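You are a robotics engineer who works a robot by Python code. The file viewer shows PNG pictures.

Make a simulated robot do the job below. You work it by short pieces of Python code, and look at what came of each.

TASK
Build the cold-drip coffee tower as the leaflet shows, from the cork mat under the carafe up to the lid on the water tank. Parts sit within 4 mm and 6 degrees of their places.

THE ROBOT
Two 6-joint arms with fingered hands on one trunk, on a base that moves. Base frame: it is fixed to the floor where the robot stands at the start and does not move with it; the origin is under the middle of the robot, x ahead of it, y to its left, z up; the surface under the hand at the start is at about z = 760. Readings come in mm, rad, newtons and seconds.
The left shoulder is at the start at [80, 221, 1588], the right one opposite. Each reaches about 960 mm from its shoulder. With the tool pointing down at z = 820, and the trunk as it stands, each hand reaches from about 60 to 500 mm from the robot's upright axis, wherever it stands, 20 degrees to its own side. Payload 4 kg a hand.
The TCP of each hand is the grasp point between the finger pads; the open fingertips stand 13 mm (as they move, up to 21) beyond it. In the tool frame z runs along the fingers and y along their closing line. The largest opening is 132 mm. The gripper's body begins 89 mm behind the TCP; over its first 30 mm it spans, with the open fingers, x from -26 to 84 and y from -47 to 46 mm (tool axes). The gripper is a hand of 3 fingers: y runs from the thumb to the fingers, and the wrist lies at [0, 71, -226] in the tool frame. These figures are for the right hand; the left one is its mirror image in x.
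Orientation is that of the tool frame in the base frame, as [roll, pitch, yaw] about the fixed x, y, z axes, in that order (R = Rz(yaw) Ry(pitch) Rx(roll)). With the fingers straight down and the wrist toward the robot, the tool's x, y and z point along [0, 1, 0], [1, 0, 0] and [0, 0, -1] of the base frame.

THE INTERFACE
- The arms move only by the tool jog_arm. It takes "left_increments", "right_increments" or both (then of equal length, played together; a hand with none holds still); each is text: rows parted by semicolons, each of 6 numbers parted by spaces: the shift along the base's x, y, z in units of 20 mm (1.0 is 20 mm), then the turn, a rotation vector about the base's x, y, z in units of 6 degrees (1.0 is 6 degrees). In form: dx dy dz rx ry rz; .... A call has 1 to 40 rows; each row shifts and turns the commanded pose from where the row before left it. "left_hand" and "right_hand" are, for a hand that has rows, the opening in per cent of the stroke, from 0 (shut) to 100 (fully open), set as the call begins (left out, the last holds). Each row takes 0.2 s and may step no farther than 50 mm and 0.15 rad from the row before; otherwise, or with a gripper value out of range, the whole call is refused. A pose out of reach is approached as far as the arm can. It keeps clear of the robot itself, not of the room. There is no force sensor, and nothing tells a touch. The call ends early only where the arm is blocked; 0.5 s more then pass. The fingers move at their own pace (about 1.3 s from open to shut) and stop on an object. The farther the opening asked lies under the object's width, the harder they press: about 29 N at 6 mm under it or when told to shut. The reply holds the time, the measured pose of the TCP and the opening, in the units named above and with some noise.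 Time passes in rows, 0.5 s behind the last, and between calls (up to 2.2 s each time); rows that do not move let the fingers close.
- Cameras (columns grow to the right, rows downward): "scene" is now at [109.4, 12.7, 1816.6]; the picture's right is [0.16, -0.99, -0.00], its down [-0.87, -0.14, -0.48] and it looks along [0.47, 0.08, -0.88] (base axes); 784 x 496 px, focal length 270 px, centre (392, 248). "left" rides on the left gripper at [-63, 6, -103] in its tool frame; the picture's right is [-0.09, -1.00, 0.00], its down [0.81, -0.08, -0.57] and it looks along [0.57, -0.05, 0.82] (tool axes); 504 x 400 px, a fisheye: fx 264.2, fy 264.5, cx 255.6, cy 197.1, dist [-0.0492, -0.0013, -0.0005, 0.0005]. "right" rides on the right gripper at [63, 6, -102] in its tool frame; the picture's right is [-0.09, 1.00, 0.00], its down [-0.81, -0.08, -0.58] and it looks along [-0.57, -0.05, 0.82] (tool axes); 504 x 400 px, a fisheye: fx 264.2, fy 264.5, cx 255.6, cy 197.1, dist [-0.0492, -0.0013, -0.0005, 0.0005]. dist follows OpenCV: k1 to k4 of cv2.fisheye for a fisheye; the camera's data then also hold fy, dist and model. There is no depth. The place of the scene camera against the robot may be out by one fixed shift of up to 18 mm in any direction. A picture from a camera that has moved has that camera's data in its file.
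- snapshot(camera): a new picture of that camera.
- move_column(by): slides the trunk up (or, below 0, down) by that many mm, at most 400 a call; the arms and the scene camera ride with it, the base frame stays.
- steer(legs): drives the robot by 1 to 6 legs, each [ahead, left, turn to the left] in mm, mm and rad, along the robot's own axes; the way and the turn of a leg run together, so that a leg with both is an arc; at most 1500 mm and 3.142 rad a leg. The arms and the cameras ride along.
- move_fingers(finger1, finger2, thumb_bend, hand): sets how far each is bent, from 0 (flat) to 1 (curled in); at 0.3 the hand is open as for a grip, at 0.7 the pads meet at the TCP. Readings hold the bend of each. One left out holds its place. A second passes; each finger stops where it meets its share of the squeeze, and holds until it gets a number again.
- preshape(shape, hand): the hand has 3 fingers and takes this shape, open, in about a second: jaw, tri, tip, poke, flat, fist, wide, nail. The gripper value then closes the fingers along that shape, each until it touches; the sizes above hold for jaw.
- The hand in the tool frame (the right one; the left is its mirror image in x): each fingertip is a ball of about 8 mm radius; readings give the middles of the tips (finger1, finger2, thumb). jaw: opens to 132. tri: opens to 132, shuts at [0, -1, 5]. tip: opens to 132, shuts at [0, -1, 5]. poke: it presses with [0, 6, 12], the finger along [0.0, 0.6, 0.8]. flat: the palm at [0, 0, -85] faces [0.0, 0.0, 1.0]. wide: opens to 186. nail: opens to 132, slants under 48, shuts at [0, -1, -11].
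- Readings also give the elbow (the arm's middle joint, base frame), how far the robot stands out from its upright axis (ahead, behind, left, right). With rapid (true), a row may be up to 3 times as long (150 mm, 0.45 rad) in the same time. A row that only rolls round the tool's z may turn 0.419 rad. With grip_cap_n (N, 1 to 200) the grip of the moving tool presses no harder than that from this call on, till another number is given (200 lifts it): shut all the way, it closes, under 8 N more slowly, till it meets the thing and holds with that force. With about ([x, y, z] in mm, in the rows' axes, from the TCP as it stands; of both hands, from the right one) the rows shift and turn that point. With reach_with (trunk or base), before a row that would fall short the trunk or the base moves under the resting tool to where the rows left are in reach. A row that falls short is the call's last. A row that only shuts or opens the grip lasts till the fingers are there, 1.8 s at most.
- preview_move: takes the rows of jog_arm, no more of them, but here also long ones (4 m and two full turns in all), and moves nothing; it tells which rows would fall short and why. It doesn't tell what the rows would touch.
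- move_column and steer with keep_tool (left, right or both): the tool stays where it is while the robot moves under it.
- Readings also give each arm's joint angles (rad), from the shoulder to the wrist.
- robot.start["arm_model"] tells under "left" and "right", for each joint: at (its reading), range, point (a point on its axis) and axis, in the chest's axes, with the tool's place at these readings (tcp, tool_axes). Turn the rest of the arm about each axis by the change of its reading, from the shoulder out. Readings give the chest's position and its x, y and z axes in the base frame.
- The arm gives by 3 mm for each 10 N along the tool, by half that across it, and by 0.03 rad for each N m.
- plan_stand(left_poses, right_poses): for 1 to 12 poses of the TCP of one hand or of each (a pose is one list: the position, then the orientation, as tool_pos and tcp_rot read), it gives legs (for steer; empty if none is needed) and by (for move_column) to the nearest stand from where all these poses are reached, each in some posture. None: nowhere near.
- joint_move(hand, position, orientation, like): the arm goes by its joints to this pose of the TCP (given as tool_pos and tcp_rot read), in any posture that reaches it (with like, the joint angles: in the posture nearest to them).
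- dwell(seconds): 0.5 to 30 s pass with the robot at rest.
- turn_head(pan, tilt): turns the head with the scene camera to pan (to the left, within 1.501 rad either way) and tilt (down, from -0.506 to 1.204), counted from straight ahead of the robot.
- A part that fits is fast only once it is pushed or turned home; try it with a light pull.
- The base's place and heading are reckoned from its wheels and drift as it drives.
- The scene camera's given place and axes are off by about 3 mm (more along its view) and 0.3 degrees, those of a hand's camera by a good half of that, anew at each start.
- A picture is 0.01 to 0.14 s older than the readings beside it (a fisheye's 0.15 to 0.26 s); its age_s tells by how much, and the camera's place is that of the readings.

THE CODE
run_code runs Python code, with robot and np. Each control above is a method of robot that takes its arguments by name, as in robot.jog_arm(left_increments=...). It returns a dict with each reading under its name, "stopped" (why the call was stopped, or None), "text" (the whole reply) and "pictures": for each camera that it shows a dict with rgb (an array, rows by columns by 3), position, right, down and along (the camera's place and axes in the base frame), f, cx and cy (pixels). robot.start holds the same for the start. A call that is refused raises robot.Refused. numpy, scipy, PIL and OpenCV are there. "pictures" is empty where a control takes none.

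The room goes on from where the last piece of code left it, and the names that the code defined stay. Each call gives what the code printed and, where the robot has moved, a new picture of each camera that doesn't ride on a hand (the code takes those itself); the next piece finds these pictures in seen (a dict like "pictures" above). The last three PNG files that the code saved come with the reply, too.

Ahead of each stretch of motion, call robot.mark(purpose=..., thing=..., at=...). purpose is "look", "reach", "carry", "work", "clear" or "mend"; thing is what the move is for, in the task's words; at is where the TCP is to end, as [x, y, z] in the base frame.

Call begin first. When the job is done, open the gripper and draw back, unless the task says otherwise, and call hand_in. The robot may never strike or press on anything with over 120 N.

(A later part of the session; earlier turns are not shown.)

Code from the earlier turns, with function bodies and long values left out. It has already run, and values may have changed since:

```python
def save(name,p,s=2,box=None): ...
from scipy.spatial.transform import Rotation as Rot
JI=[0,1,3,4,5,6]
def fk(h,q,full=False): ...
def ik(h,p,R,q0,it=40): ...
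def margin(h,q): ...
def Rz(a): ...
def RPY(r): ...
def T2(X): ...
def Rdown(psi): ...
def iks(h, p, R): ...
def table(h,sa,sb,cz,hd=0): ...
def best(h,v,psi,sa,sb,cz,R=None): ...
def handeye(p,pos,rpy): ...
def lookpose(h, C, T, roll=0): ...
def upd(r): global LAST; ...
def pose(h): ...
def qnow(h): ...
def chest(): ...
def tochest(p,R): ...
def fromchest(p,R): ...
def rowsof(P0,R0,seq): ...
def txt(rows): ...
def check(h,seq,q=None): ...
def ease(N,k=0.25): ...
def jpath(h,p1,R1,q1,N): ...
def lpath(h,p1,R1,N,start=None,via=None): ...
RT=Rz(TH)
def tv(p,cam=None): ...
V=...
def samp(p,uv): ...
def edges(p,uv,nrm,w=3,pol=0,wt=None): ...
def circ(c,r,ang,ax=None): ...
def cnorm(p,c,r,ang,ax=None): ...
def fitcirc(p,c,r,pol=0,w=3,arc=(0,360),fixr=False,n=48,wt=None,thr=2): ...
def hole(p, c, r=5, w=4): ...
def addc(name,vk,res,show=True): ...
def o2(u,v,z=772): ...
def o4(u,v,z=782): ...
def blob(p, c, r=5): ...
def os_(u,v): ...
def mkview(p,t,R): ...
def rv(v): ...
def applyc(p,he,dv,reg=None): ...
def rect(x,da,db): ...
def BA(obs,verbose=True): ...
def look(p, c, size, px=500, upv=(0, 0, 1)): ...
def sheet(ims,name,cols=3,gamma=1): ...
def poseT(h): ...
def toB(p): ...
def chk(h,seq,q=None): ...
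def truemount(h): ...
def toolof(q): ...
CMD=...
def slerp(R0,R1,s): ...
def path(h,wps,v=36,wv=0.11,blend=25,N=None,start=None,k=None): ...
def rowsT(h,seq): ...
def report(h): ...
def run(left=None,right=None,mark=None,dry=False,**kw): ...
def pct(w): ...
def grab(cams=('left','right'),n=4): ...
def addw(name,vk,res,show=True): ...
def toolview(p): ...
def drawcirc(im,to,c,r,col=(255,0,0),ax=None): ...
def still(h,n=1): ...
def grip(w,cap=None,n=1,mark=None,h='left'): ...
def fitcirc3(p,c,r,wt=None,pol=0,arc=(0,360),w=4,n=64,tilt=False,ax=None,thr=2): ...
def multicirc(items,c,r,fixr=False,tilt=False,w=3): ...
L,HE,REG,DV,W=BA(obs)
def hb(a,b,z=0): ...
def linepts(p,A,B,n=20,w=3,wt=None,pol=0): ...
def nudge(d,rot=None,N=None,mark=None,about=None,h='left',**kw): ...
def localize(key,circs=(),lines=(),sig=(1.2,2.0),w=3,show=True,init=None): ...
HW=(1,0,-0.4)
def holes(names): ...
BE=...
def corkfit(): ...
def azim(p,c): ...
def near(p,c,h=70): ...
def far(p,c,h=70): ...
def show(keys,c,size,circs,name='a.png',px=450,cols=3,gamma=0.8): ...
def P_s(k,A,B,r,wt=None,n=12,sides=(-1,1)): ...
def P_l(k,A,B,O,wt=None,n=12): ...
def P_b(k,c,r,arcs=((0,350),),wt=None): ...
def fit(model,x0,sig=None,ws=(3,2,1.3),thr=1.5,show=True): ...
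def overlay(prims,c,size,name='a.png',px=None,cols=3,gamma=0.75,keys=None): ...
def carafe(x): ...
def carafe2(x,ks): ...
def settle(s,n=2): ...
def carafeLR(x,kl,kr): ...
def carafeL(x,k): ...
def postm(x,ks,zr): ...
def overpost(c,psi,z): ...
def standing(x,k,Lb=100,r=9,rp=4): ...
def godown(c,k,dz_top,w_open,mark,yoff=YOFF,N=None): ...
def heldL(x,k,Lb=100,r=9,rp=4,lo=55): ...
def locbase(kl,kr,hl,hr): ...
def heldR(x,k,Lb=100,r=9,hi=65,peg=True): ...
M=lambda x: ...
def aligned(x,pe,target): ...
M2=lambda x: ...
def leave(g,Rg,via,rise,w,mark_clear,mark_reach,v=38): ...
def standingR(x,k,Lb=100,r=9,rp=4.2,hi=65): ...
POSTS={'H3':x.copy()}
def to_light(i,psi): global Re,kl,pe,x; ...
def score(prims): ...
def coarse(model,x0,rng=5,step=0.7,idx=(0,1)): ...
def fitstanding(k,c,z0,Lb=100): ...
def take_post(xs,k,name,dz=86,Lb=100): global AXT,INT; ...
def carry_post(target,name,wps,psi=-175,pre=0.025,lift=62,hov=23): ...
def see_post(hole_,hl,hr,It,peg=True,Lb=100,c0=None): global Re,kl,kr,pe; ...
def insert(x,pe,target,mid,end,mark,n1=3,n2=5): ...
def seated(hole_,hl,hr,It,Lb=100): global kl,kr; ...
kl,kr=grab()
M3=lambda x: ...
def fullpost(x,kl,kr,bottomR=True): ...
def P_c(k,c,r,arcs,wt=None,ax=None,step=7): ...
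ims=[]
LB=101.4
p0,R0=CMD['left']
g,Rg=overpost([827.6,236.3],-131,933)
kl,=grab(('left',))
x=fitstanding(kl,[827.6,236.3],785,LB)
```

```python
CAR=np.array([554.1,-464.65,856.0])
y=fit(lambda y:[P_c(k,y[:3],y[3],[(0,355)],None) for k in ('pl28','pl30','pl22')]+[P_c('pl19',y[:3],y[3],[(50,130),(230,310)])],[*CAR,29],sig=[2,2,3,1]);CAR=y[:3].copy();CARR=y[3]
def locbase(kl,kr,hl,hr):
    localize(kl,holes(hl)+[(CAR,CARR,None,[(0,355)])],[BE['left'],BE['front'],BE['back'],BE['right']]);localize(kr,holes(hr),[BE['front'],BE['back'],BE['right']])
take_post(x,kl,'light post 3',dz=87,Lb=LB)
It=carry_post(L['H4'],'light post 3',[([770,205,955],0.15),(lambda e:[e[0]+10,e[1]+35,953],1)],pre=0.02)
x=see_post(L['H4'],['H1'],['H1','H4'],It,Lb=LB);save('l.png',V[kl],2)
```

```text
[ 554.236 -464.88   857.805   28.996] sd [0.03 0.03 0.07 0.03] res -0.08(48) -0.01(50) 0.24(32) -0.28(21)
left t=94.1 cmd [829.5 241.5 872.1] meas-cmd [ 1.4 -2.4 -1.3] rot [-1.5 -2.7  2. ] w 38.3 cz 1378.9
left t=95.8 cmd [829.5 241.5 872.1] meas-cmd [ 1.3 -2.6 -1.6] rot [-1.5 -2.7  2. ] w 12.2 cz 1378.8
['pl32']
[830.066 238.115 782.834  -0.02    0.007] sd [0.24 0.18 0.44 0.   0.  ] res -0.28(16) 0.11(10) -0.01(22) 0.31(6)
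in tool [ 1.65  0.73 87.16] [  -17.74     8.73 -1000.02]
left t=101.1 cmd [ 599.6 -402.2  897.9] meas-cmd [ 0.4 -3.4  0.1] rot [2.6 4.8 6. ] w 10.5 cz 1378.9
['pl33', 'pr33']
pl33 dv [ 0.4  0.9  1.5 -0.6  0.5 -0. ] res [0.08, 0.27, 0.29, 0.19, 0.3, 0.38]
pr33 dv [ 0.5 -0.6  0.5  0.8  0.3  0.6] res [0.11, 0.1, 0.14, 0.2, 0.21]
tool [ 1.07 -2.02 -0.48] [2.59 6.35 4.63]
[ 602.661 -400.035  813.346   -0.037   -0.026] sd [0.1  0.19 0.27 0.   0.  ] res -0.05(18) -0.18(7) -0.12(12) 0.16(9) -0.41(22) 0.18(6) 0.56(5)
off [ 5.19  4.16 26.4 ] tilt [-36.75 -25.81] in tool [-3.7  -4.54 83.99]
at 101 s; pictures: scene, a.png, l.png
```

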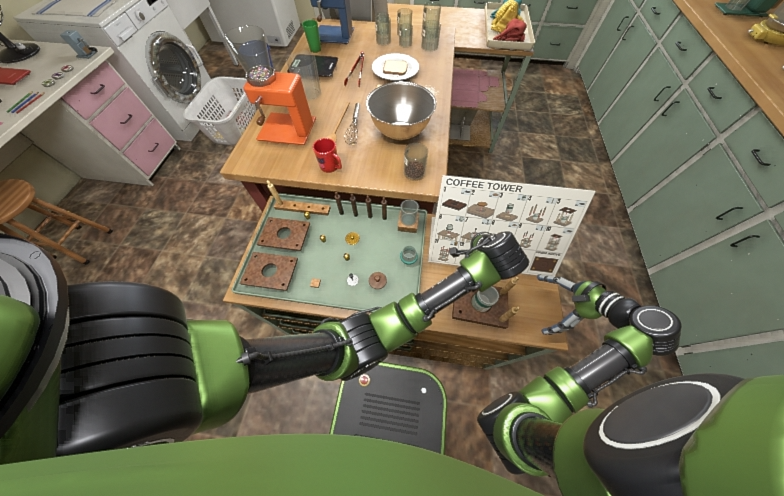

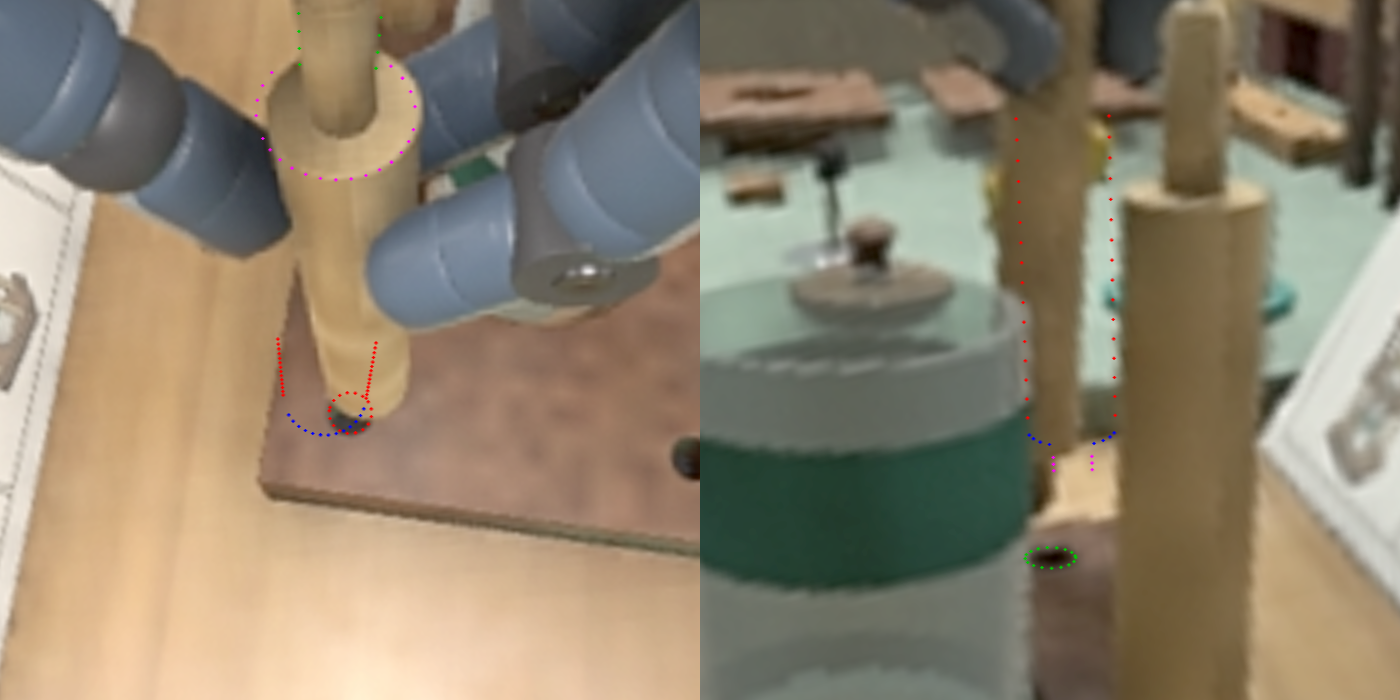

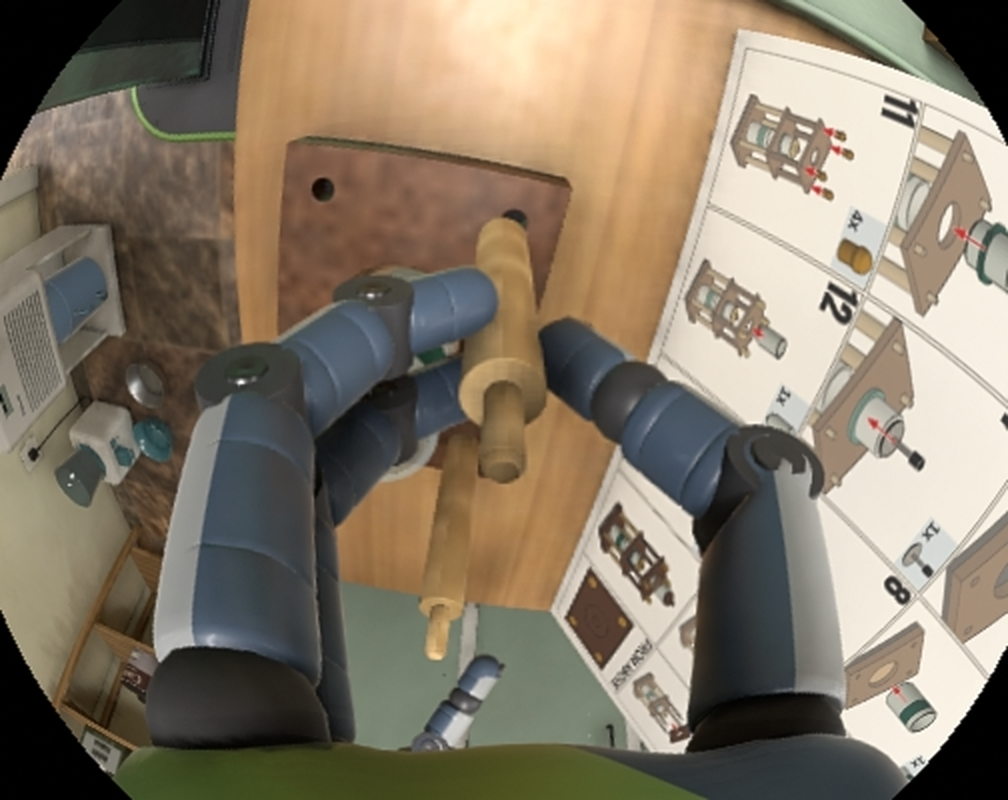

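```python
localize(kl,holes(['H1'])+[(L['H4'],5.25,HW,[(-10,120)])],[BE['left'],(hb(-62,0),hb(-62,78)),(hb(62,20),hb(62,78))])
pe,Re=toolof(W[kl]);print('tool',pe-CMD['left'][0],Rot.from_matrix(Re@CMD['left'][1].T).as_rotvec()*1000)
def heldR2(x,k,side,z0=3,z1=75,r=8.85):
    c=np.array(x[:3]);ax=np.array([x[3],x[4],1]);ax/=np.linalg.norm(ax);A=azim(W[k],c)
    return [P_s(k,c+ax*z0,c+ax*z1,r,None,16,sides=(side,)),P_s(k,c+ax*40,c+ax*z1,r,None,8,sides=(-side,)),P_c(k,c,r,[(A+30,A+75)] if side>0 else [(A-75,A-30)],None,ax,8),P_c(k,c+ax*102,r,[(A-60,A+60)],None,ax,10)]
Mx=lambda x:heldL(x,kl,LB,r=8.9,lo=35)+heldR2(x,kr,1)
x=fit(Mx,[*(L['H4']+[-3.5,-1,23]),0.03,0],sig=[3,3,1.5,.05,.05],ws=(4,2,1.3));overlay(Mx(x)+[P_c(k,L['H4'],5.25,[(0,350)],step=20) for k in (kl,kr)],L['H4']+[0,0,65],160)
print('off',x[:3]-L['H4'],'tilt',x[3:]*1000,'in tool',Re.T@(x[:3]-pe))
```

```text
pl33 dv [ 0.3  0.6  1.6  0.  -0.7 -2.7] res [0.06, 0.21, 0.12, 0.09, 0.24]
tool [ 0.85 -2.34 -0.47] [3.26 5.13 1.97]
[ 593.833 -404.971  812.311    0.041    0.011] sd [0.06 0.09 0.13 0.   0.  ] res -0.08(26) -0.01(13) -0.06(20) 0.03(8) -0.03(13) -0.16(6) -0.00(5) -0.12(12)
off [-3.63 -0.77 25.37] tilt [41.09 11.4 ] in tool [ 0.17  4.53 85.25]
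at 101 s; pictures: a.png
```

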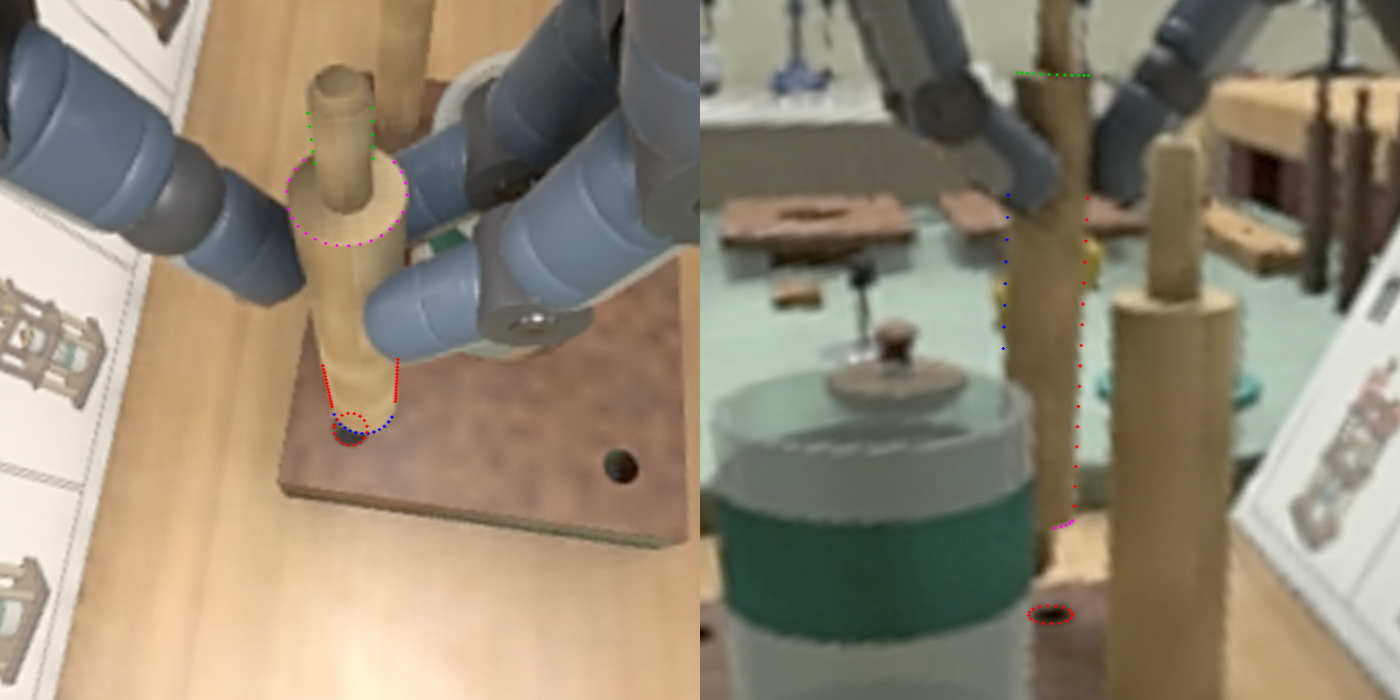

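```python
def locL_left(kl,hole_,other):
    localize(kl,holes(other),[BE['left'],(hb(-62,0),hb(-62,78)),(hb(62,20),hb(62,78))]+[])
def place_post(x,pe,Re,hole_,name,loc,Mx,mid=17.5,end=0.3):
    global kl,kr
    It=Re.T@(x[:3]-pe);p1,R1=aligned(x,pe,hole_+[0,0,mid])
    run(settle(path('left',[(p1,R1)],N=3)),mark=('carry',name))
    kl,kr=grab();loc();pe,Re=toolof(W[kl]);print('tool',pe-CMD['left'][0],Rot.from_matrix(Re@CMD['left'][1].T).as_rotvec()*1000)
    x=fit(Mx,[*(pe+Re@It),0,0],sig=[3,3,1.5,.05,.05],ws=(3,2,1.3));print('off',x[:3]-hole_,'tilt',x[3:]*1000,'in tool',Re.T@(x[:3]-pe))
    overlay(Mx(x)+[P_c(k,hole_,5.25,[(0,350)],step=20) for k in (kl,kr)],hole_+[0,0,25],90,px=500)
    d=hole_+[0,0,end]-x[:3]
    if np.abs(d[:2]).max()>1.0 or np.abs(x[3:]).max()>0.02: print('not aligned');return x,False
    p0,R0=CMD['left'];s=path('left',[(p0+[d[0],d[1],-1.5],R0)],N=1,k=1)+path('left',[(p0+d,R0)],N=4,start=(p0+[d[0],d[1],-1.5],R0),k=0.3)
    run(settle(s,1),mark=('carry',name))
    It=Re.T@(x[:3]-pe);kl,kr=grab();loc();pe,Re=toolof(W[kl]);print('tool',pe-CMD['left'][0],Rot.from_matrix(Re@CMD['left'][1].T).as_rotvec()*1000)
    x=fit(Mx,[*(pe+Re@It),0,0],sig=[3,3,1.5,.05,.05],ws=(3,2,1.3));print('off',x[:3]-hole_,'tilt',x[3:]*1000,'in tool',Re.T@(x[:3]-pe))
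    overlay(Mx(x),hole_+[0,0,55],160,px=600,name='b.png')
    return x,(x[2]-hole_[2]<2.3 and np.abs(x[3:]).max()<0.03)
def loc():
    locL_left(kl,L['H4'],['H1']);localize(kr,holes(['H1']),[BE['front'],BE['back'],BE['right']])
x,ok=place_post(x,pe,Re,L['H4'],'light post 3',loc,Mx);print(ok)
```

```text
left t=102.4 cmd [ 599.8 -402.4  890.2] meas-cmd [ 0.9 -3.3 -1.3] rot [ 1.3 -0.6  5.8] w 10.5 cz 1378.9
['pl34', 'pr34']
pl34 dv [-1.4 -0.2 -0.5 -0.   0.3 -1.8] res [0.07, 0.1, 0.13, 0.12]
pr34 dv [ 0.3 -0.7  0.7  0.5  0.5  0.1] res [0.09, 0.28, 0.26, 0.19]
tool [ 0.71 -3.18 -2.54] [0.95 2.14 3.19]
[ 597.544 -405.144  802.583   -0.003    0.   ] sd [0.06 0.09 0.14 0.   0.  ] res 0.04(26) 0.05(13) 0.23(21) 0.10(7) 0.02(13) 0.06(6) 0.14(5) 0.10(11)
off [ 0.08 -0.95 15.64] tilt [-2.88  0.25] in tool [ 0.08  4.56 85.03]
left t=103.7 cmd [ 599.7 -401.4  874.9] meas-cmd [ 0.7 -2.9 -0.8] rot [ 2.3 -0.5  5.8] w 10.5 cz 1378.9
['pl35', 'pr35']
pl35 dv [ 0.4 -0.6  2.4 -0.8 -0.1 -1.2] res [0.06, 0.07, 0.12, 0.15]
pr35 dv [ 0.3 -0.8  0.8  0.4  0.2 -0.6] res [0.13, 0.26, 0.15, 0.18]
tool [ 0.9  -3.08  0.78] [1.68 0.42 3.55]
[ 597.844 -404.364  789.954   -0.004   -0.001] sd [0.06 0.1  0.12 0.   0.  ] res -0.03(26) -0.02(13) 0.10(21) -0.03(8) 0.12(15) 0.04(6) -0.04(5) -0.11(12)
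off [ 0.38 -0.17  3.01] tilt [-4.34 -1.07] in tool [ 0.42  4.56 85.64]
False
at 104 s; pictures: scene, a.png, b.png
```

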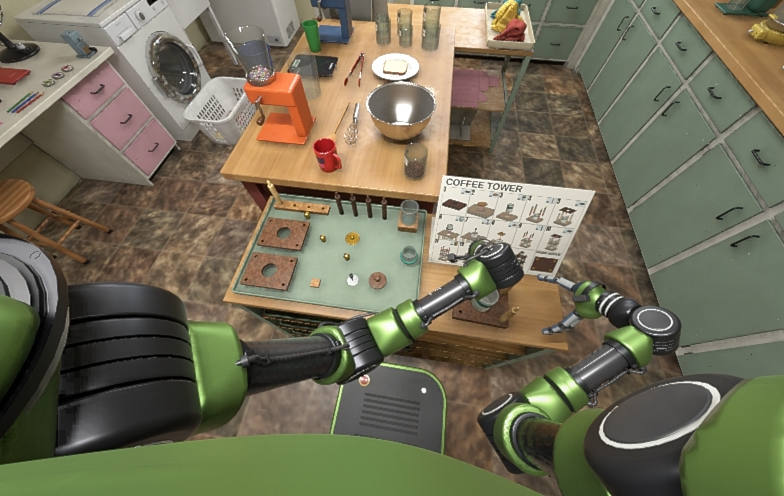

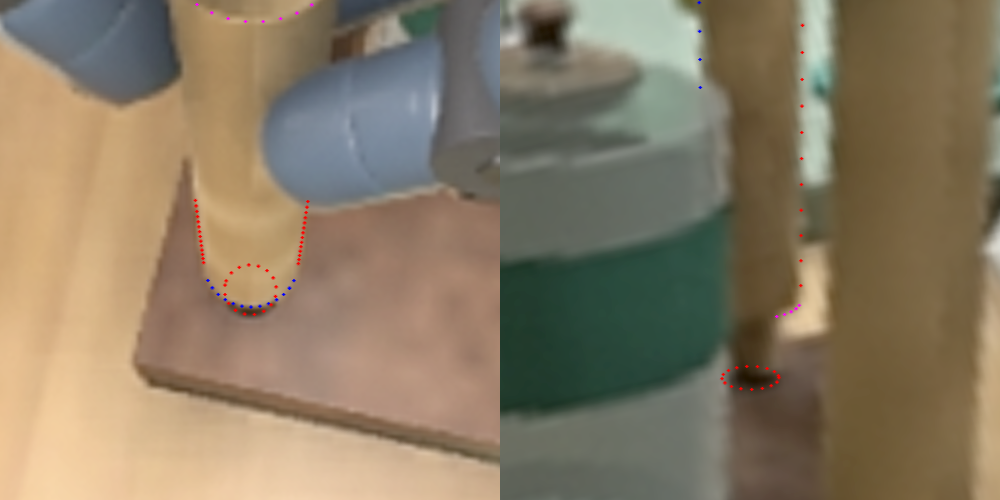

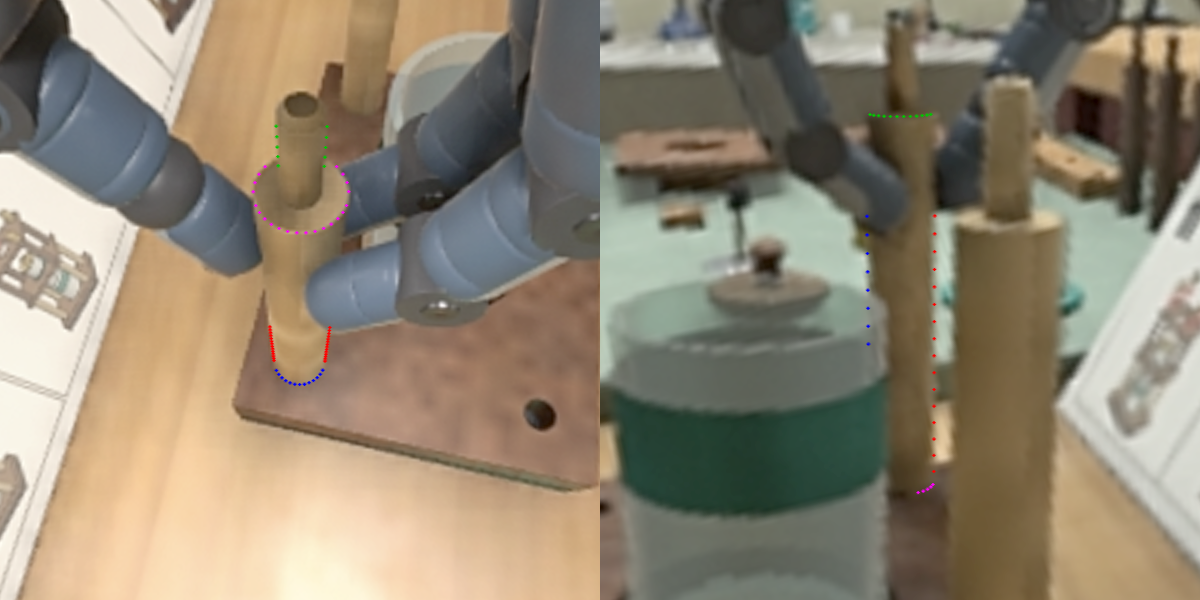

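```python
nudge([0,0,-1.8],N=1,mark=('carry','light post 3'))
grip(36,mark=('clear','light post 3'))
kl,kr=grab();loc();pe,Re=toolof(W[kl]);print('tool',pe-CMD['left'][0])
x=fit(Mx,[*L['H4'],0,0],sig=[3,3,2.5,.05,.05],ws=(3,2,1.3));print('off',x[:3]-L['H4'],'tilt',x[3:]*1000,'top',x[2]+102);overlay(Mx(x),L['H4']+[0,0,55],160,px=600,name='b.png')
if x[2]-L['H4'][2]<1.8:
    POSTS['H4']=x.copy();p0,R0=CMD['left'];g,Rg=overpost([827.3,292],-129,933)
    run(settle(path('left',[(p0+[0,0,76],R0),(g,Rg)],blend=20,v=38)),mark=('reach','light post 4'))
    kl,=grab(('left',));x=fitstanding(kl,[827,292],784,LB)
```

```text
left t=104.1 cmd [ 599.7 -401.4  873.1] meas-cmd [ 0.7 -3.1  0.7] rot [ 1.3 -0.6  7.8] w 10.5 cz 1379.0
left t=105.4 cmd [ 599.7 -401.4  873.1] meas-cmd [-0.1 -2.8 -0.6] rot [ 1.3 -0.6  7.8] w 37.4 cz 1378.9
['pl36', 'pr36']
pl36 dv [ 0.9 -1.4 -0.7 -0.3 -0.8 -1.3] res [0.09, 0.11, 0.08, 0.18]
pr36 dv [ 0.4 -0.9  1.   0.3  0.2  0.3] res [0.13, 0.08, 0.14, 0.15]
tool [ 0.31 -3.21 -2.15]
[ 597.546 -404.554  788.051   -0.       0.005] sd [0.06 0.12 0.17 0.   0.  ] res -0.12(28) 0.15(12) 0.30(22) 0.08(7) 0.04(15) 0.06(7) 0.74(5) 0.08(12)
off [ 0.08 -0.36  1.11] tilt [-0.02  4.92] top 890.0511851733569
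left t=111.4 cmd [828.7 292.9 933.5] meas-cmd [ 0.2 -2.1  0.1] rot [-0.8  3.2  0.1] w 37.9 cz 1377.9
['pl37']
[825.704 288.769 783.27 ] sd [0.13 0.1  0.51] res 0.08(26) 0.04(21) 0.10(12) -0.10(17) 0.13(12)
in tool [ -1.2    2.41 149.75] [ 0.09 -2.77 -0.49]
at 111 s; pictures: scene, b.png, a.png
```

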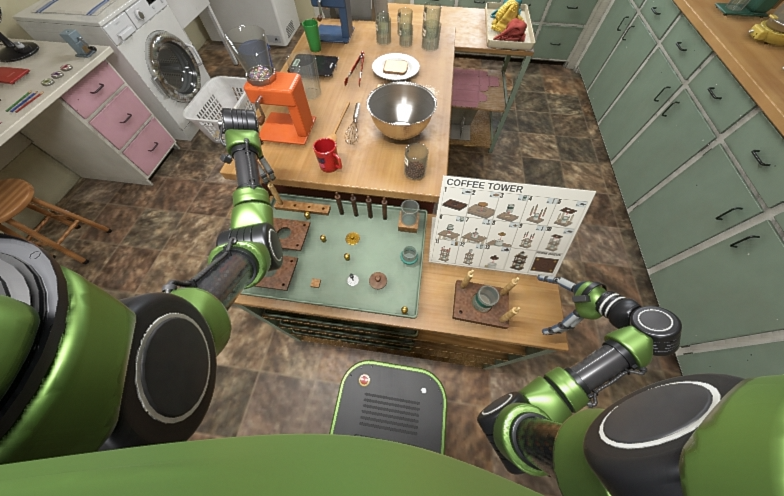

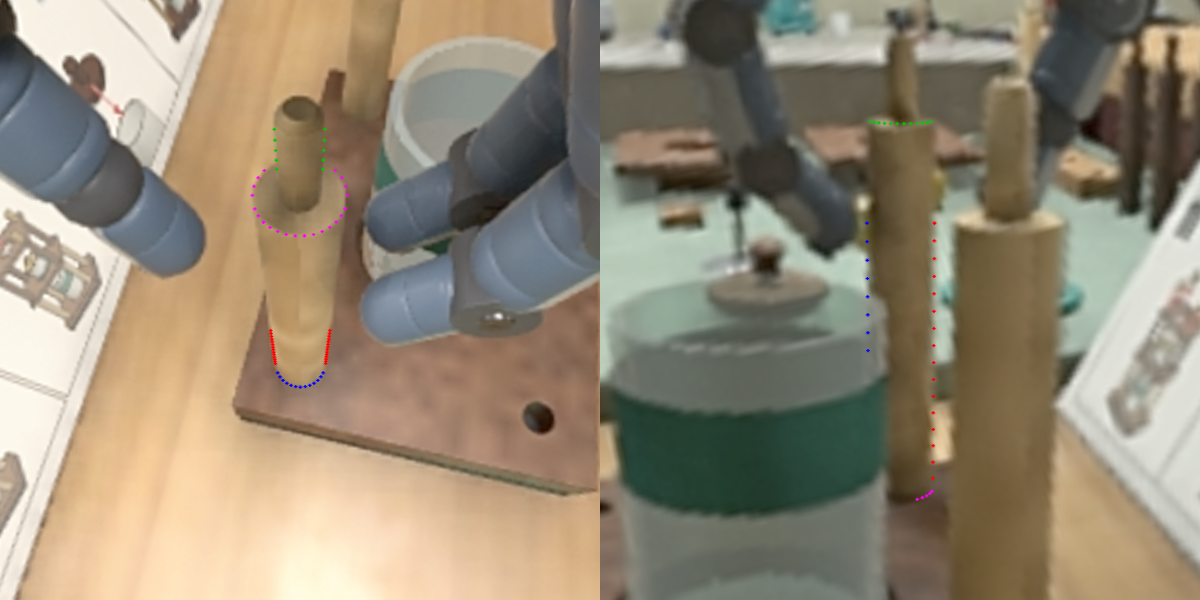

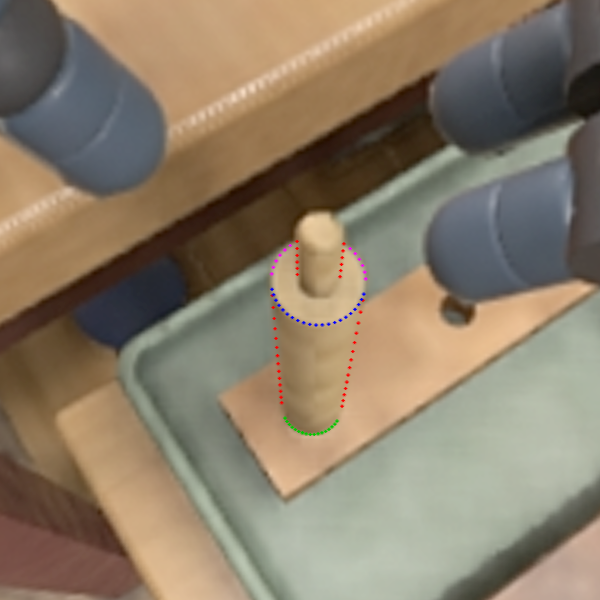

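```python
take_post(x,kl,'light post 4',dz=87,Lb=LB)
ERRT=np.array([0,-2.8,-0.8])
It=carry_post(L['H1'],'light post 4',[([770,250,958],0.12),(lambda e:[e[0]+5,e[1]+35,955],1)],pre=0.0,hov=21)
kl,kr=grab()
def loc():
    localize(kl,[(CAR,CARR,None,[(20,110)])],[BE['left'],(hb(-62,30),hb(-62,78)),(hb(62,62),hb(62,80))]);localize(kr,[],[BE['front'],BE['back'],BE['right']]+[(hb(-62,-82,-14),hb(62,-82,-14))][:0])
loc();pe,Re=toolof(W[kl]);print('tool',pe-CMD['left'][0],Rot.from_matrix(Re@CMD['left'][1].T).as_rotvec()*1000)
Mx=lambda x:heldL(x,kl,LB,r=8.9,lo=35)+heldR2(x,kr,-1)
def fitheld(Mx,pe,Re,It,rng=6,ytop=1.2):
    top=pe+Re@[-0.3,ytop,5]
    def Mc(y):
        ax=top-np.array([y[0],y[1],y[2]]);return Mx([y[0],y[1],y[2],ax[0]/ax[2],ax[1]/ax[2]])
    y=coarse(Mc,pe+Re@It,rng=rng,step=0.8);ax=top-y
    return fit(Mx,[*y,ax[0]/ax[2],ax[1]/ax[2]],sig=[3,3,1.5,.05,.05],ws=(3,2,1.3))
x=fitheld(Mx,pe,Re,It);overlay(Mx(x)+[P_c(k,L['H1'],5.25,[(0,350)],step=20) for k in (kl,kr)],L['H1']+[0,0,60],170)
print('off',x[:3]-L['H1'],'tilt',x[3:]*1000,'in tool',Re.T@(x[:3]-pe));save('l.png',V[kl],2)
```

```text
left t=113.1 cmd [827.3 293.6 870.8] meas-cmd [-0.7 -3.4 -0.7] rot [0.5 4.7 0.1] w 37.9 cz 1377.9
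left t=115.1 cmd [827.3 293.6 870.8] meas-cmd [-0.7 -2.6 -1.6] rot [-0.8  3.2  0.1] w 10.5 cz 1377.9
['pl38']
[827.832 288.799 778.758  -0.022   0.001] sd [0.15 0.12 0.52 0.   0.  ] res -0.11(26) 0.00(13) -0.01(19) 0.36(9)
in tool [ 2.9   0.25 90.43] [ -20.91   18.42 -999.86]
left t=121.7 cmd [ 514.7 -398.7  899.2] meas-cmd [ 0.9 -3.9 -1.8] rot [-2.5  5.4  6.9] w 10.4 cz 1378.5
['pl39', 'pr39']
pl39 dv [ 0.6 -1.1 -1.4 -0.3 -0.3 -1.4] res [0.12, 0.18, 0.08]
pr39 dv [ 0.1 -0.8  0.9  0.3  0.2 -1.3] res [0.3, 0.13, 0.21]
tool [-0.37 -3.67 -3.38] [-3.05  4.2   5.74]
[ 514.953 -404.437  805.087   -0.025    0.029] sd [0.06 0.11 0.17 0.   0.  ] res -0.26(28) 0.05(13) -0.11(16) 0.89(8) 0.16(13) -0.07(8) -0.19(4) 0.07(4)
off [ 1.48 -3.41 18.14] tilt [-24.87  28.57] in tool [ 1.86 -0.81 90.71]
at 122 s; pictures: scene, a.png, l.png
```

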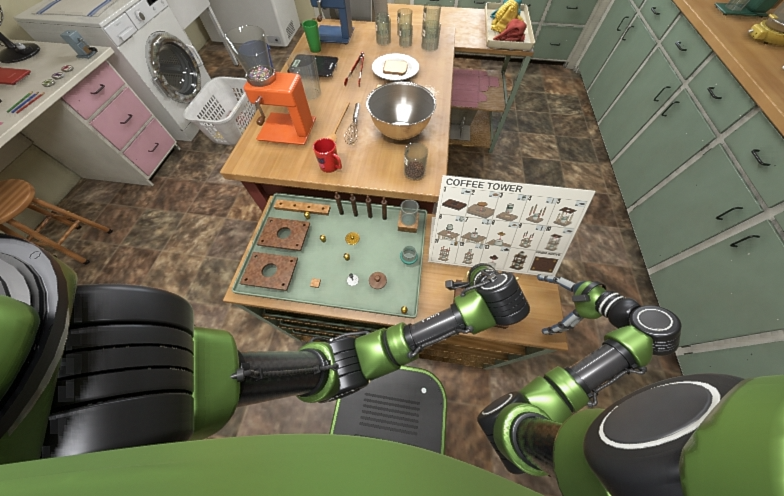

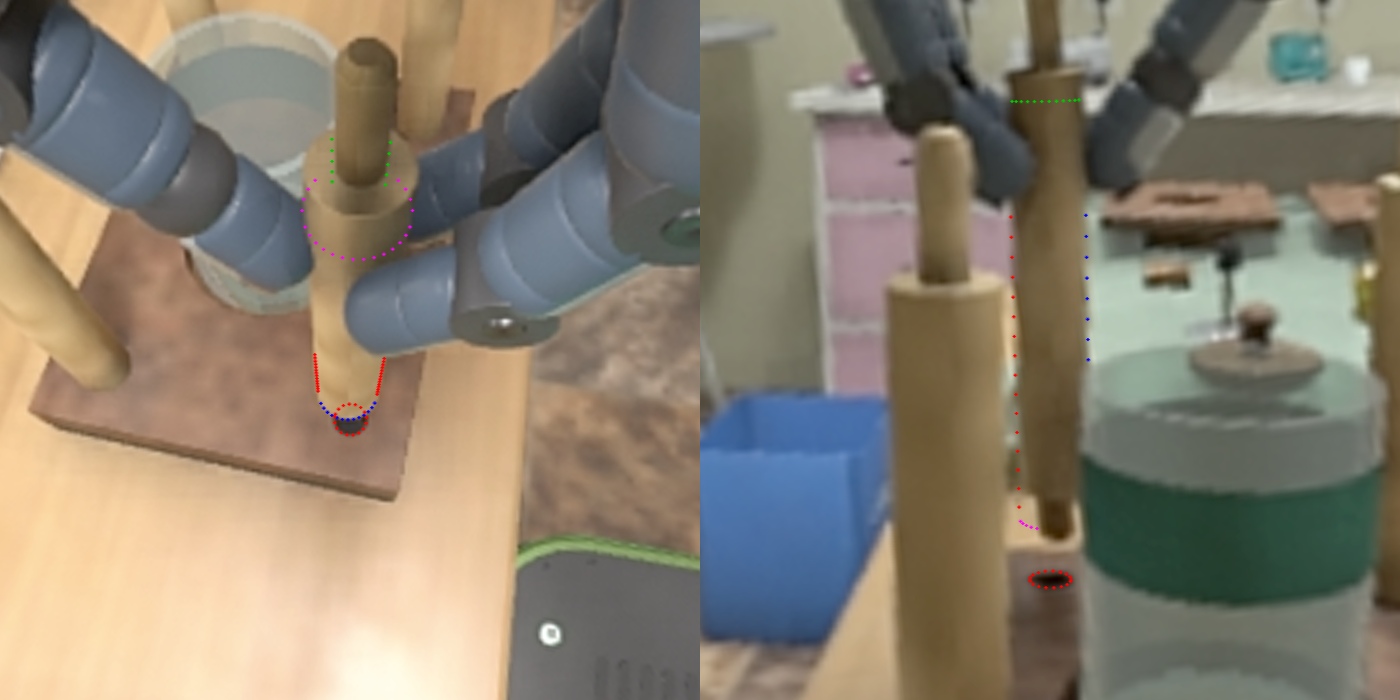

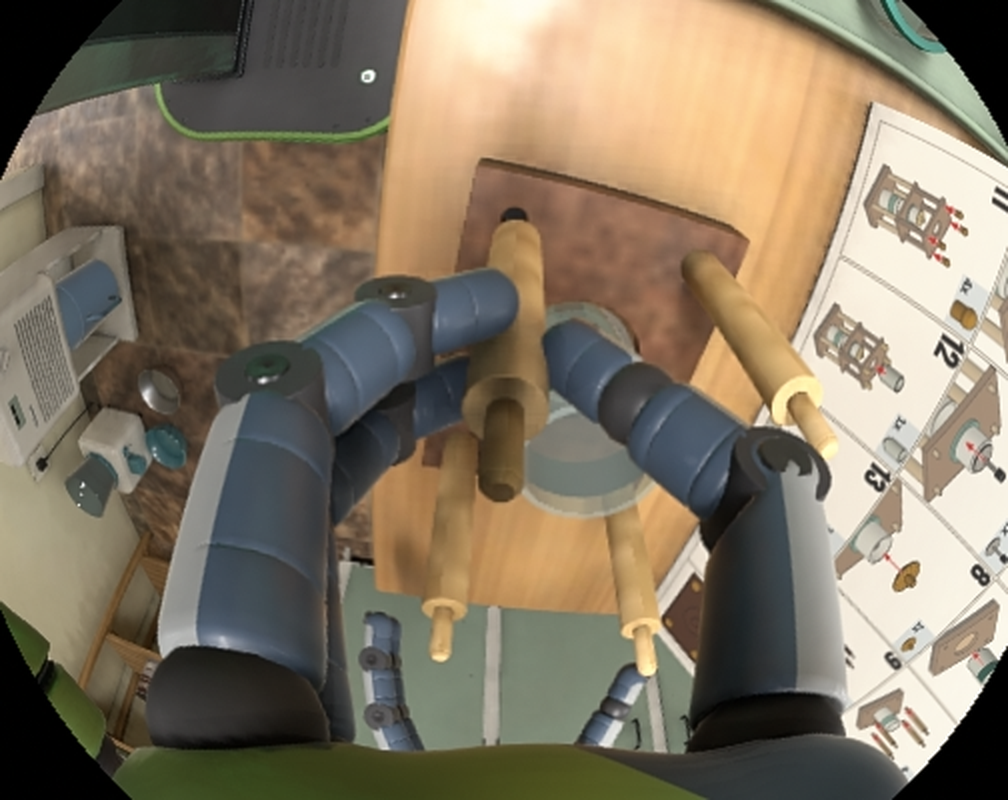

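```python
localize(kl,[(CAR,CARR,None,[(-130,-30)]),(L['H1'],5.25,HW,[(10,170)])],[BE['left'],(hb(-62,30),hb(-62,78)),(hb(62,62),hb(62,80))])
pe,Re=toolof(W[kl]);print('tool',pe-CMD['left'][0],Rot.from_matrix(Re@CMD['left'][1].T).as_rotvec()*1000)
def fitheld(Mx,pe,Re,It,rng=6,ytop=1.2,zr=7):
    top=pe+Re@[-0.3,ytop,5]
    def Mc(y):
        ax=top-np.array([y[0],y[1],y[2]]);return Mx([y[0],y[1],y[2],ax[0]/ax[2],ax[1]/ax[2]])
    y=coarse(Mc,pe+Re@It,rng=[rng,rng,zr],step=1.2,idx=(0,1,2));ax=top-y
    return fit(Mx,[*y,ax[0]/ax[2],ax[1]/ax[2]],sig=[3,3,2,.05,.05],ws=(3,2,1.3))
x=fitheld(Mx,pe,Re,np.array([0,0,85.]),rng=4,zr=5);overlay(Mx(x)+[P_c(k,L['H1'],5.25,[(0,350)],step=20) for k in (kl,kr)],L['H1']+[0,0,60],170)
print('off',x[:3]-L['H1'],'tilt',x[3:]*1000,'in tool',Re.T@(x[:3]-pe))
```

```text
pl39 dv [ 0.5 -1.1 -1.4 -0.3 -0.4 -1.3] res [0.13, 0.09, 0.15, 0.15, 0.08]
tool [-0.43 -3.7  -3.32] [-3.04  4.01  5.82]
[ 514.588 -402.576  812.155   -0.026    0.006] sd [0.06 0.1  0.13 0.   0.  ] res -0.05(27) -0.03(13) -0.28(9) 0.25(9) 0.27(13) -0.26(8) 0.14(5) -0.03(12)
off [ 1.11 -1.55 25.21] tilt [-25.8    5.89] in tool [-0.04 -0.64 83.69]
at 122 s; pictures: a.png
```

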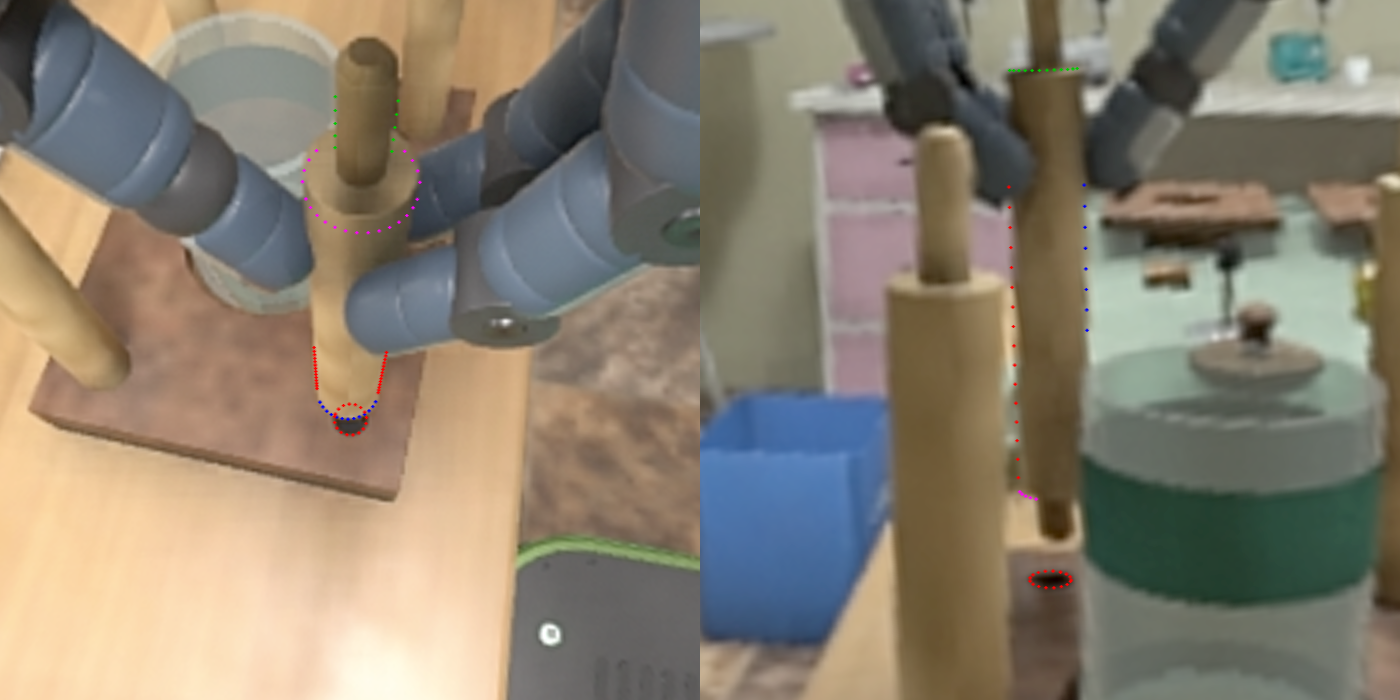

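```python
def refit_tilt(Mx,x):
    y=np.array(x,float);best_=max(((score(Mx([*y[:4],t])),t) for t in np.arange(-0.06,0.0601,0.004)))
    return fit(Mx,[*y[:4],best_[1]],sig=[3,3,2,.05,.05],ws=(2,1.3))
x=refit_tilt(Mx,x);overlay(Mx(x)+[P_c(k,L['H1'],5.25,[(0,350)],step=20) for k in (kl,kr)],L['H1']+[0,0,70],150)
print('off',x[:3]-L['H1'],'tilt',x[3:]*1000,'in tool',Re.T@(x[:3]-pe))
```

```text
[ 514.56  -402.453  812.308   -0.021   -0.019] sd [0.06 0.1  0.13 0.   0.  ] res -0.07(26) 0.03(13) 0.32(20) 0.12(9) 0.26(13) -0.14(8) 0.11(5) 0.09(12)
off [ 1.09 -1.43 25.36] tilt [-21.3  -19.41] in tool [-0.17 -0.62 83.54]
at 122 s; pictures: a.png
```

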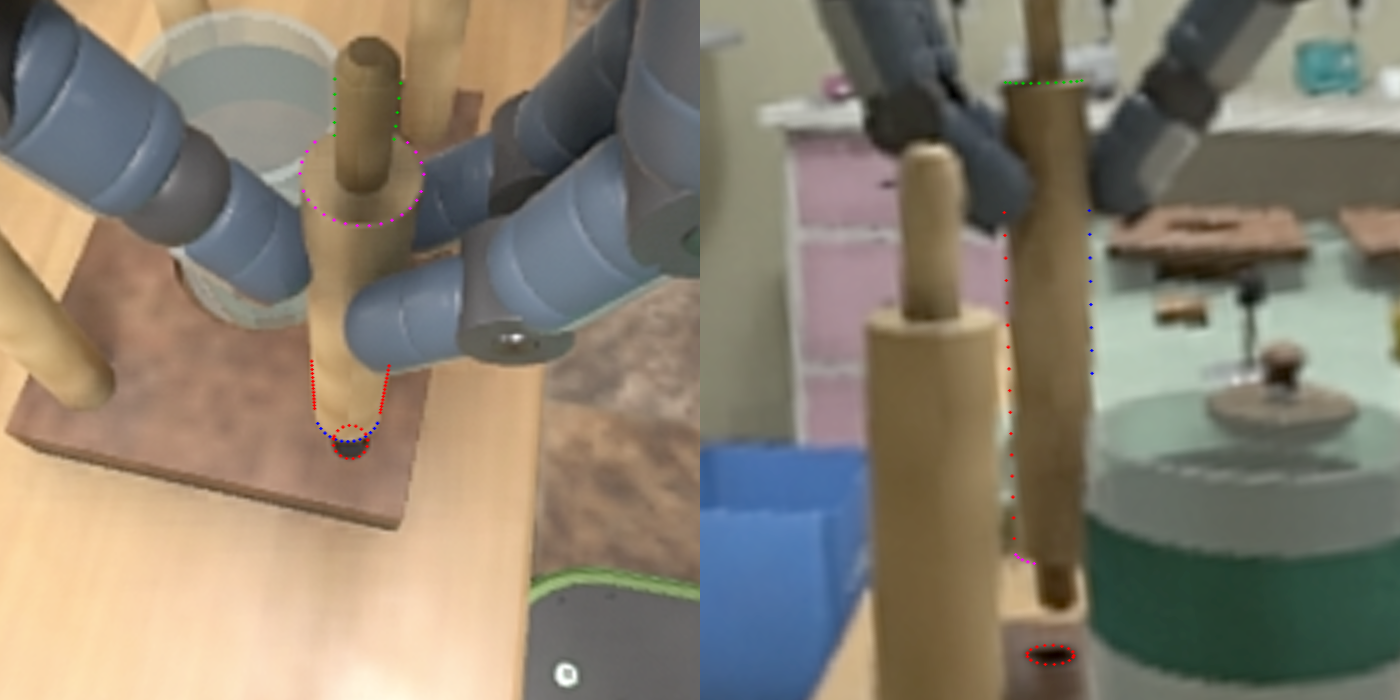

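```python
def loc():
    localize(kl,[(CAR,CARR,None,[(-130,-30)])],[BE['left'],(hb(-62,40),hb(-62,78)),(hb(62,62),hb(62,80))]);localize(kr,[],[BE['front'],BE['back'],BE['right']])
x,ok=place_post(x,pe,Re,L['H1'],'light post 4',loc,Mx,mid=17.5,end=-0.5);print(ok)
```

```text
left t=122.8 cmd [ 515.4 -395.7  891.3] meas-cmd [-0.6 -2.1 -1.5] rot [6.4 1.3 7.7] w 10.6 cz 1378.5
['pl40', 'pr40']
pl40 dv [-0.3 -0.9 -0.6 -0.  -0.3 -1.9] res [0.07, 0.12, 0.21, 0.12]
pr40 dv [ 0.5 -0.9  1.   1.  -0.1  1.3] res [0.33, 0.09, 0.18]
tool [-0.75 -1.94 -2.2 ] [4.31 3.18 4.72]
[ 513.106 -398.787  805.698    0.001   -0.005] sd [0.06 0.1  0.15 0.   0.  ] res 0.06(25) -0.05(13) 0.08(20) 0.33(10) -0.14(13) 0.30(8) -0.24(5) 0.34(12)
off [-0.37  2.24 18.75] tilt [ 0.94 -4.77] in tool [-0.05 -0.48 83.4 ]
not aligned
False
at 123 s; pictures: scene, a.png
```

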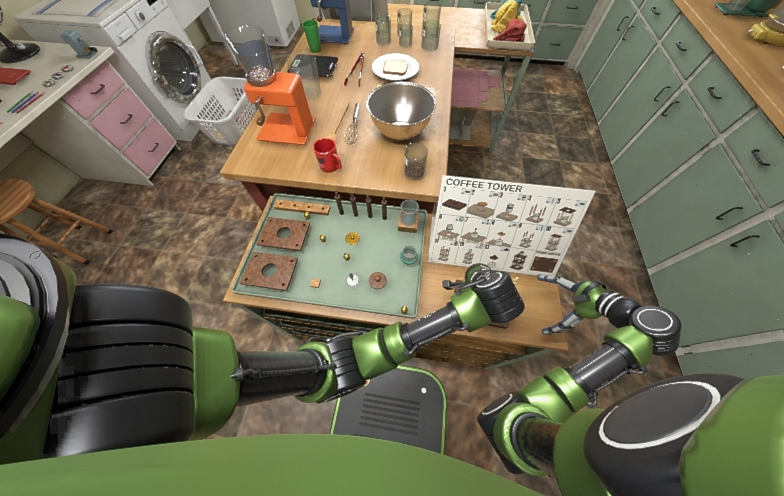

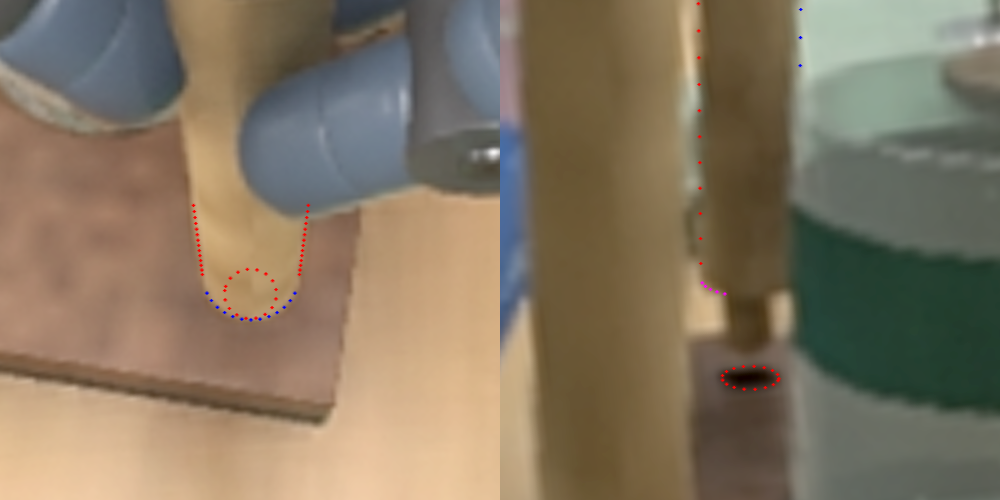

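```python
prev=None
for k in sorted([k for k in V if k[1]=='l' and 'cmd' in V[k]],key=lambda k:int(k[2:])):
    S=V[k]['S'];p,R=V[k]['cmd'];c=np.array([224.3,-163,1378.]);C=Rz(0.3761)
    qr=np.array(S['left_joint angles'])[JI];q,ok=ik('left',C.T@(RT@p-c),C.T@RT@R,qr)
    pr_,Rr=RT.T@np.array(S['left_tool_pos']),RT.T@RPY(S['left_tcp_rot']);pc,Rc_=toolof(applyc(V[k],HE['left'],np.zeros(6)));pv,Rv=toolof(W[k]) if k in W else (pc,Rc_)
    if int(k[2:])>=18: print(k,'dq',np.round((q-prev)*1000).astype(int),'qerr',np.round((qr-q)*1000,1),'| read',np.round(pr_-p,1),'vis',np.round(pv-p,1),np.round(Rot.from_matrix(Rv@R.T).as_rotvec()*1000,1))
    prev=q
```

```text
pl18 dq [0 0 0 0 0 0] qerr [-13.1  -3.5   9.   -9.1  -9.5   9.3] | read [-1.4 -0.3  0. ] vis [-2.3 -1.6 -1.9] [ 2.4 -1.8 -1.3]
pl19 dq [  2  -6 -76  -6  68  46] qerr [-11.8  -2.6   7.6  -9.3  -7.4   8.6] | read [-1.4 -1.5  0. ] vis [-1.4 -1.6 -2.3] [ 1.9  0.8 -1.3]
pl20 dq [1208  161    6  213   71 -479] qerr [ -1.4 -13.7  36.4  -2.  -17.   -6.5] | read [-1.4  0.8  0.1] vis [-1.8  1.7 -0.4] [2.  3.7 1. ]
pl21 dq [  -3  -31 -124  -22  141   68] qerr [ -5.  -15.5  38.7  -1.2 -19.5  -2.6] | read [-0.   0.2  0.3] vis [ 0.4 -0.2 -0.1] [-0.4  4.6  0.3]
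pl22 dq [-1204   130  -141  -206  -242   452] qerr [-10.3  -2.2   8.6  -8.2 -11.2   8.9] | read [-0.5 -2.2 -1. ] vis [-0.9 -2.4 -1.9] [-2.  -0.9  0.6]
pl23 dq [ 11   5 -23  30   7  -4] qerr [ -9.8  -0.3   8.6  -7.7 -11.1   7.6] | read [-0.3 -2.5 -0.4] vis [-0.7 -2.8 -0.8] [ 1.  -0.4  1.7]
pl24 dq [  0  -1 -51  -5  43  30] qerr [ -9.8   0.5  10.5  -7.8 -13.9   6.1] | read [ 0.5 -2.1  1.8] vis [-0.5 -2.8  1.2] [-1.3 -1.8  1.1]
pl25 dq [0 0 0 0 0 0] qerr [-9.8 -1.6  7.6 -7.8 -9.9  9.1] | read [ 1.2 -3.  -1.6] vis [-1.  -3.  -1.8] [-1.9 -2.9 -1.7]
pl26 dq [1283  -78  296  230   87 -587] qerr [ -0.9 -10.8  28.7   2.9 -19.7  -3.8] | read [ 0.1 -0.6 -1.4] vis [ 0.9  0.3 -0.4] [-4.4  7.  -1.1]
pl27 dq [   7  -17 -145  -19  153   58] qerr [ -0.5 -12.5  29.1   3.5 -18.1  -5.7] | read [-0.9 -0.1 -1.8] vis [ 0.5  0.3 -3. ] [-3.   6.1 -0.4]
pl28 dq [-1419   -37   139  -241  -439   543] qerr [-12.    6.3  -3.3  -8.7 -11.9  13.4] | read [-0.5 -1.8 -0.1] vis [-1.  -3.5  0.2] [4.6 1.1 7.4]
pl29 dq [  3 -25 -30   0  60  40] qerr [-10.5   2.6   5.8 -11.2 -11.5  11. ] | read [-1.3 -2.9  2.2] vis [-1.  -1.8  0.5] [ 0.6 -3.4  3.4]
pl30 dq [0 0 0 0 0 0] qerr [-10.5   0.5   1.9 -10.1 -10.6  13. ] | read [ 0.1 -2.  -0.7] vis [-0.9 -2.4 -2.3] [ 1.  -1.3  4.6]
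pl31 dq [1501  135  -55  288  279 -681] qerr [ -5.3 -19.4  38.3  -1.4 -16.3   6.1] | read [ 1.2 -2.7 -3.1] vis [ 0.1 -2.9 -3.4] [-4.4  0.8  3.5]
pl32 dq [   7  -12 -159  -22  162   57] qerr [ -5.1 -21.6  44.2  -0.7 -18.8   4.6] | read [ 1.3 -2.6 -1.6] vis [-0.2 -1.6 -2.1] [-1.6 -0.6  4.1]
pl33 dq [-1252  -263   509  -187  -442   324] qerr [-10.5   6.6  -7.3  -7.6  -7.7  11.9] | read [ 0.4 -3.4  0.1] vis [ 0.8 -2.3 -0.5] [3.3 5.1 2. ]
pl34 dq [-18 -16  -8 -45  32  25] qerr [-11.6   2.2  -1.  -10.8  -7.3  12.1] | read [ 0.9 -3.3 -1.3] vis [ 0.7 -3.2 -2.5] [0.9 2.1 3.2]
pl35 dq [  1 -11 -30  -2  34  22] qerr [-12.5   4.8  -2.1 -10.9  -8.3  13. ] | read [ 0.7 -2.9 -0.8] vis [ 0.9 -3.1  0.8] [1.7 0.4 3.5]
pl36 dq [ 0 -1 -4  0  4  3] qerr [-12.5   3.6  -2.  -10.6  -9.3  13.2] | read [-0.1 -2.8 -0.6] vis [ 0.3 -3.2 -2.2] [1.3 0.8 2.8]
pl37 dq [1344  372 -431  277  276 -459] qerr [ -3.7 -19.4  47.4   2.  -27.5  -3.2] | read [ 0.2 -2.1  0.1] vis [ 0.1 -2.8 -0.5] [-1.4  4.5 -0.1]
pl38 dq [   2  -11 -163  -28  165   62] qerr [ -4.9 -27.4  58.4   3.3 -27.5  -7.2] | read [-0.7 -2.6 -1.6] vis [-1.1 -2.6 -1.6] [-2.   5.4 -0.4]
pl39 dq [-1482  -469   831  -275  -627   432] qerr [-12.6   3.2  -4.3  -5.7  -8.3  16. ] | read [ 0.9 -3.9 -1.8] vis [-0.4 -3.7 -3.3] [-3.   4.   5.8]
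pl40 dq [ 19 -14   0  34  20   7] qerr [-14.5   3.5  -4.3 -11.4 -12.7  13.4] | read [-0.6 -2.1 -1.5] vis [-0.8 -1.9 -2.2] [4.3 3.2 4.7]
at 123 s; pictures: none, as the robot has not moved
```

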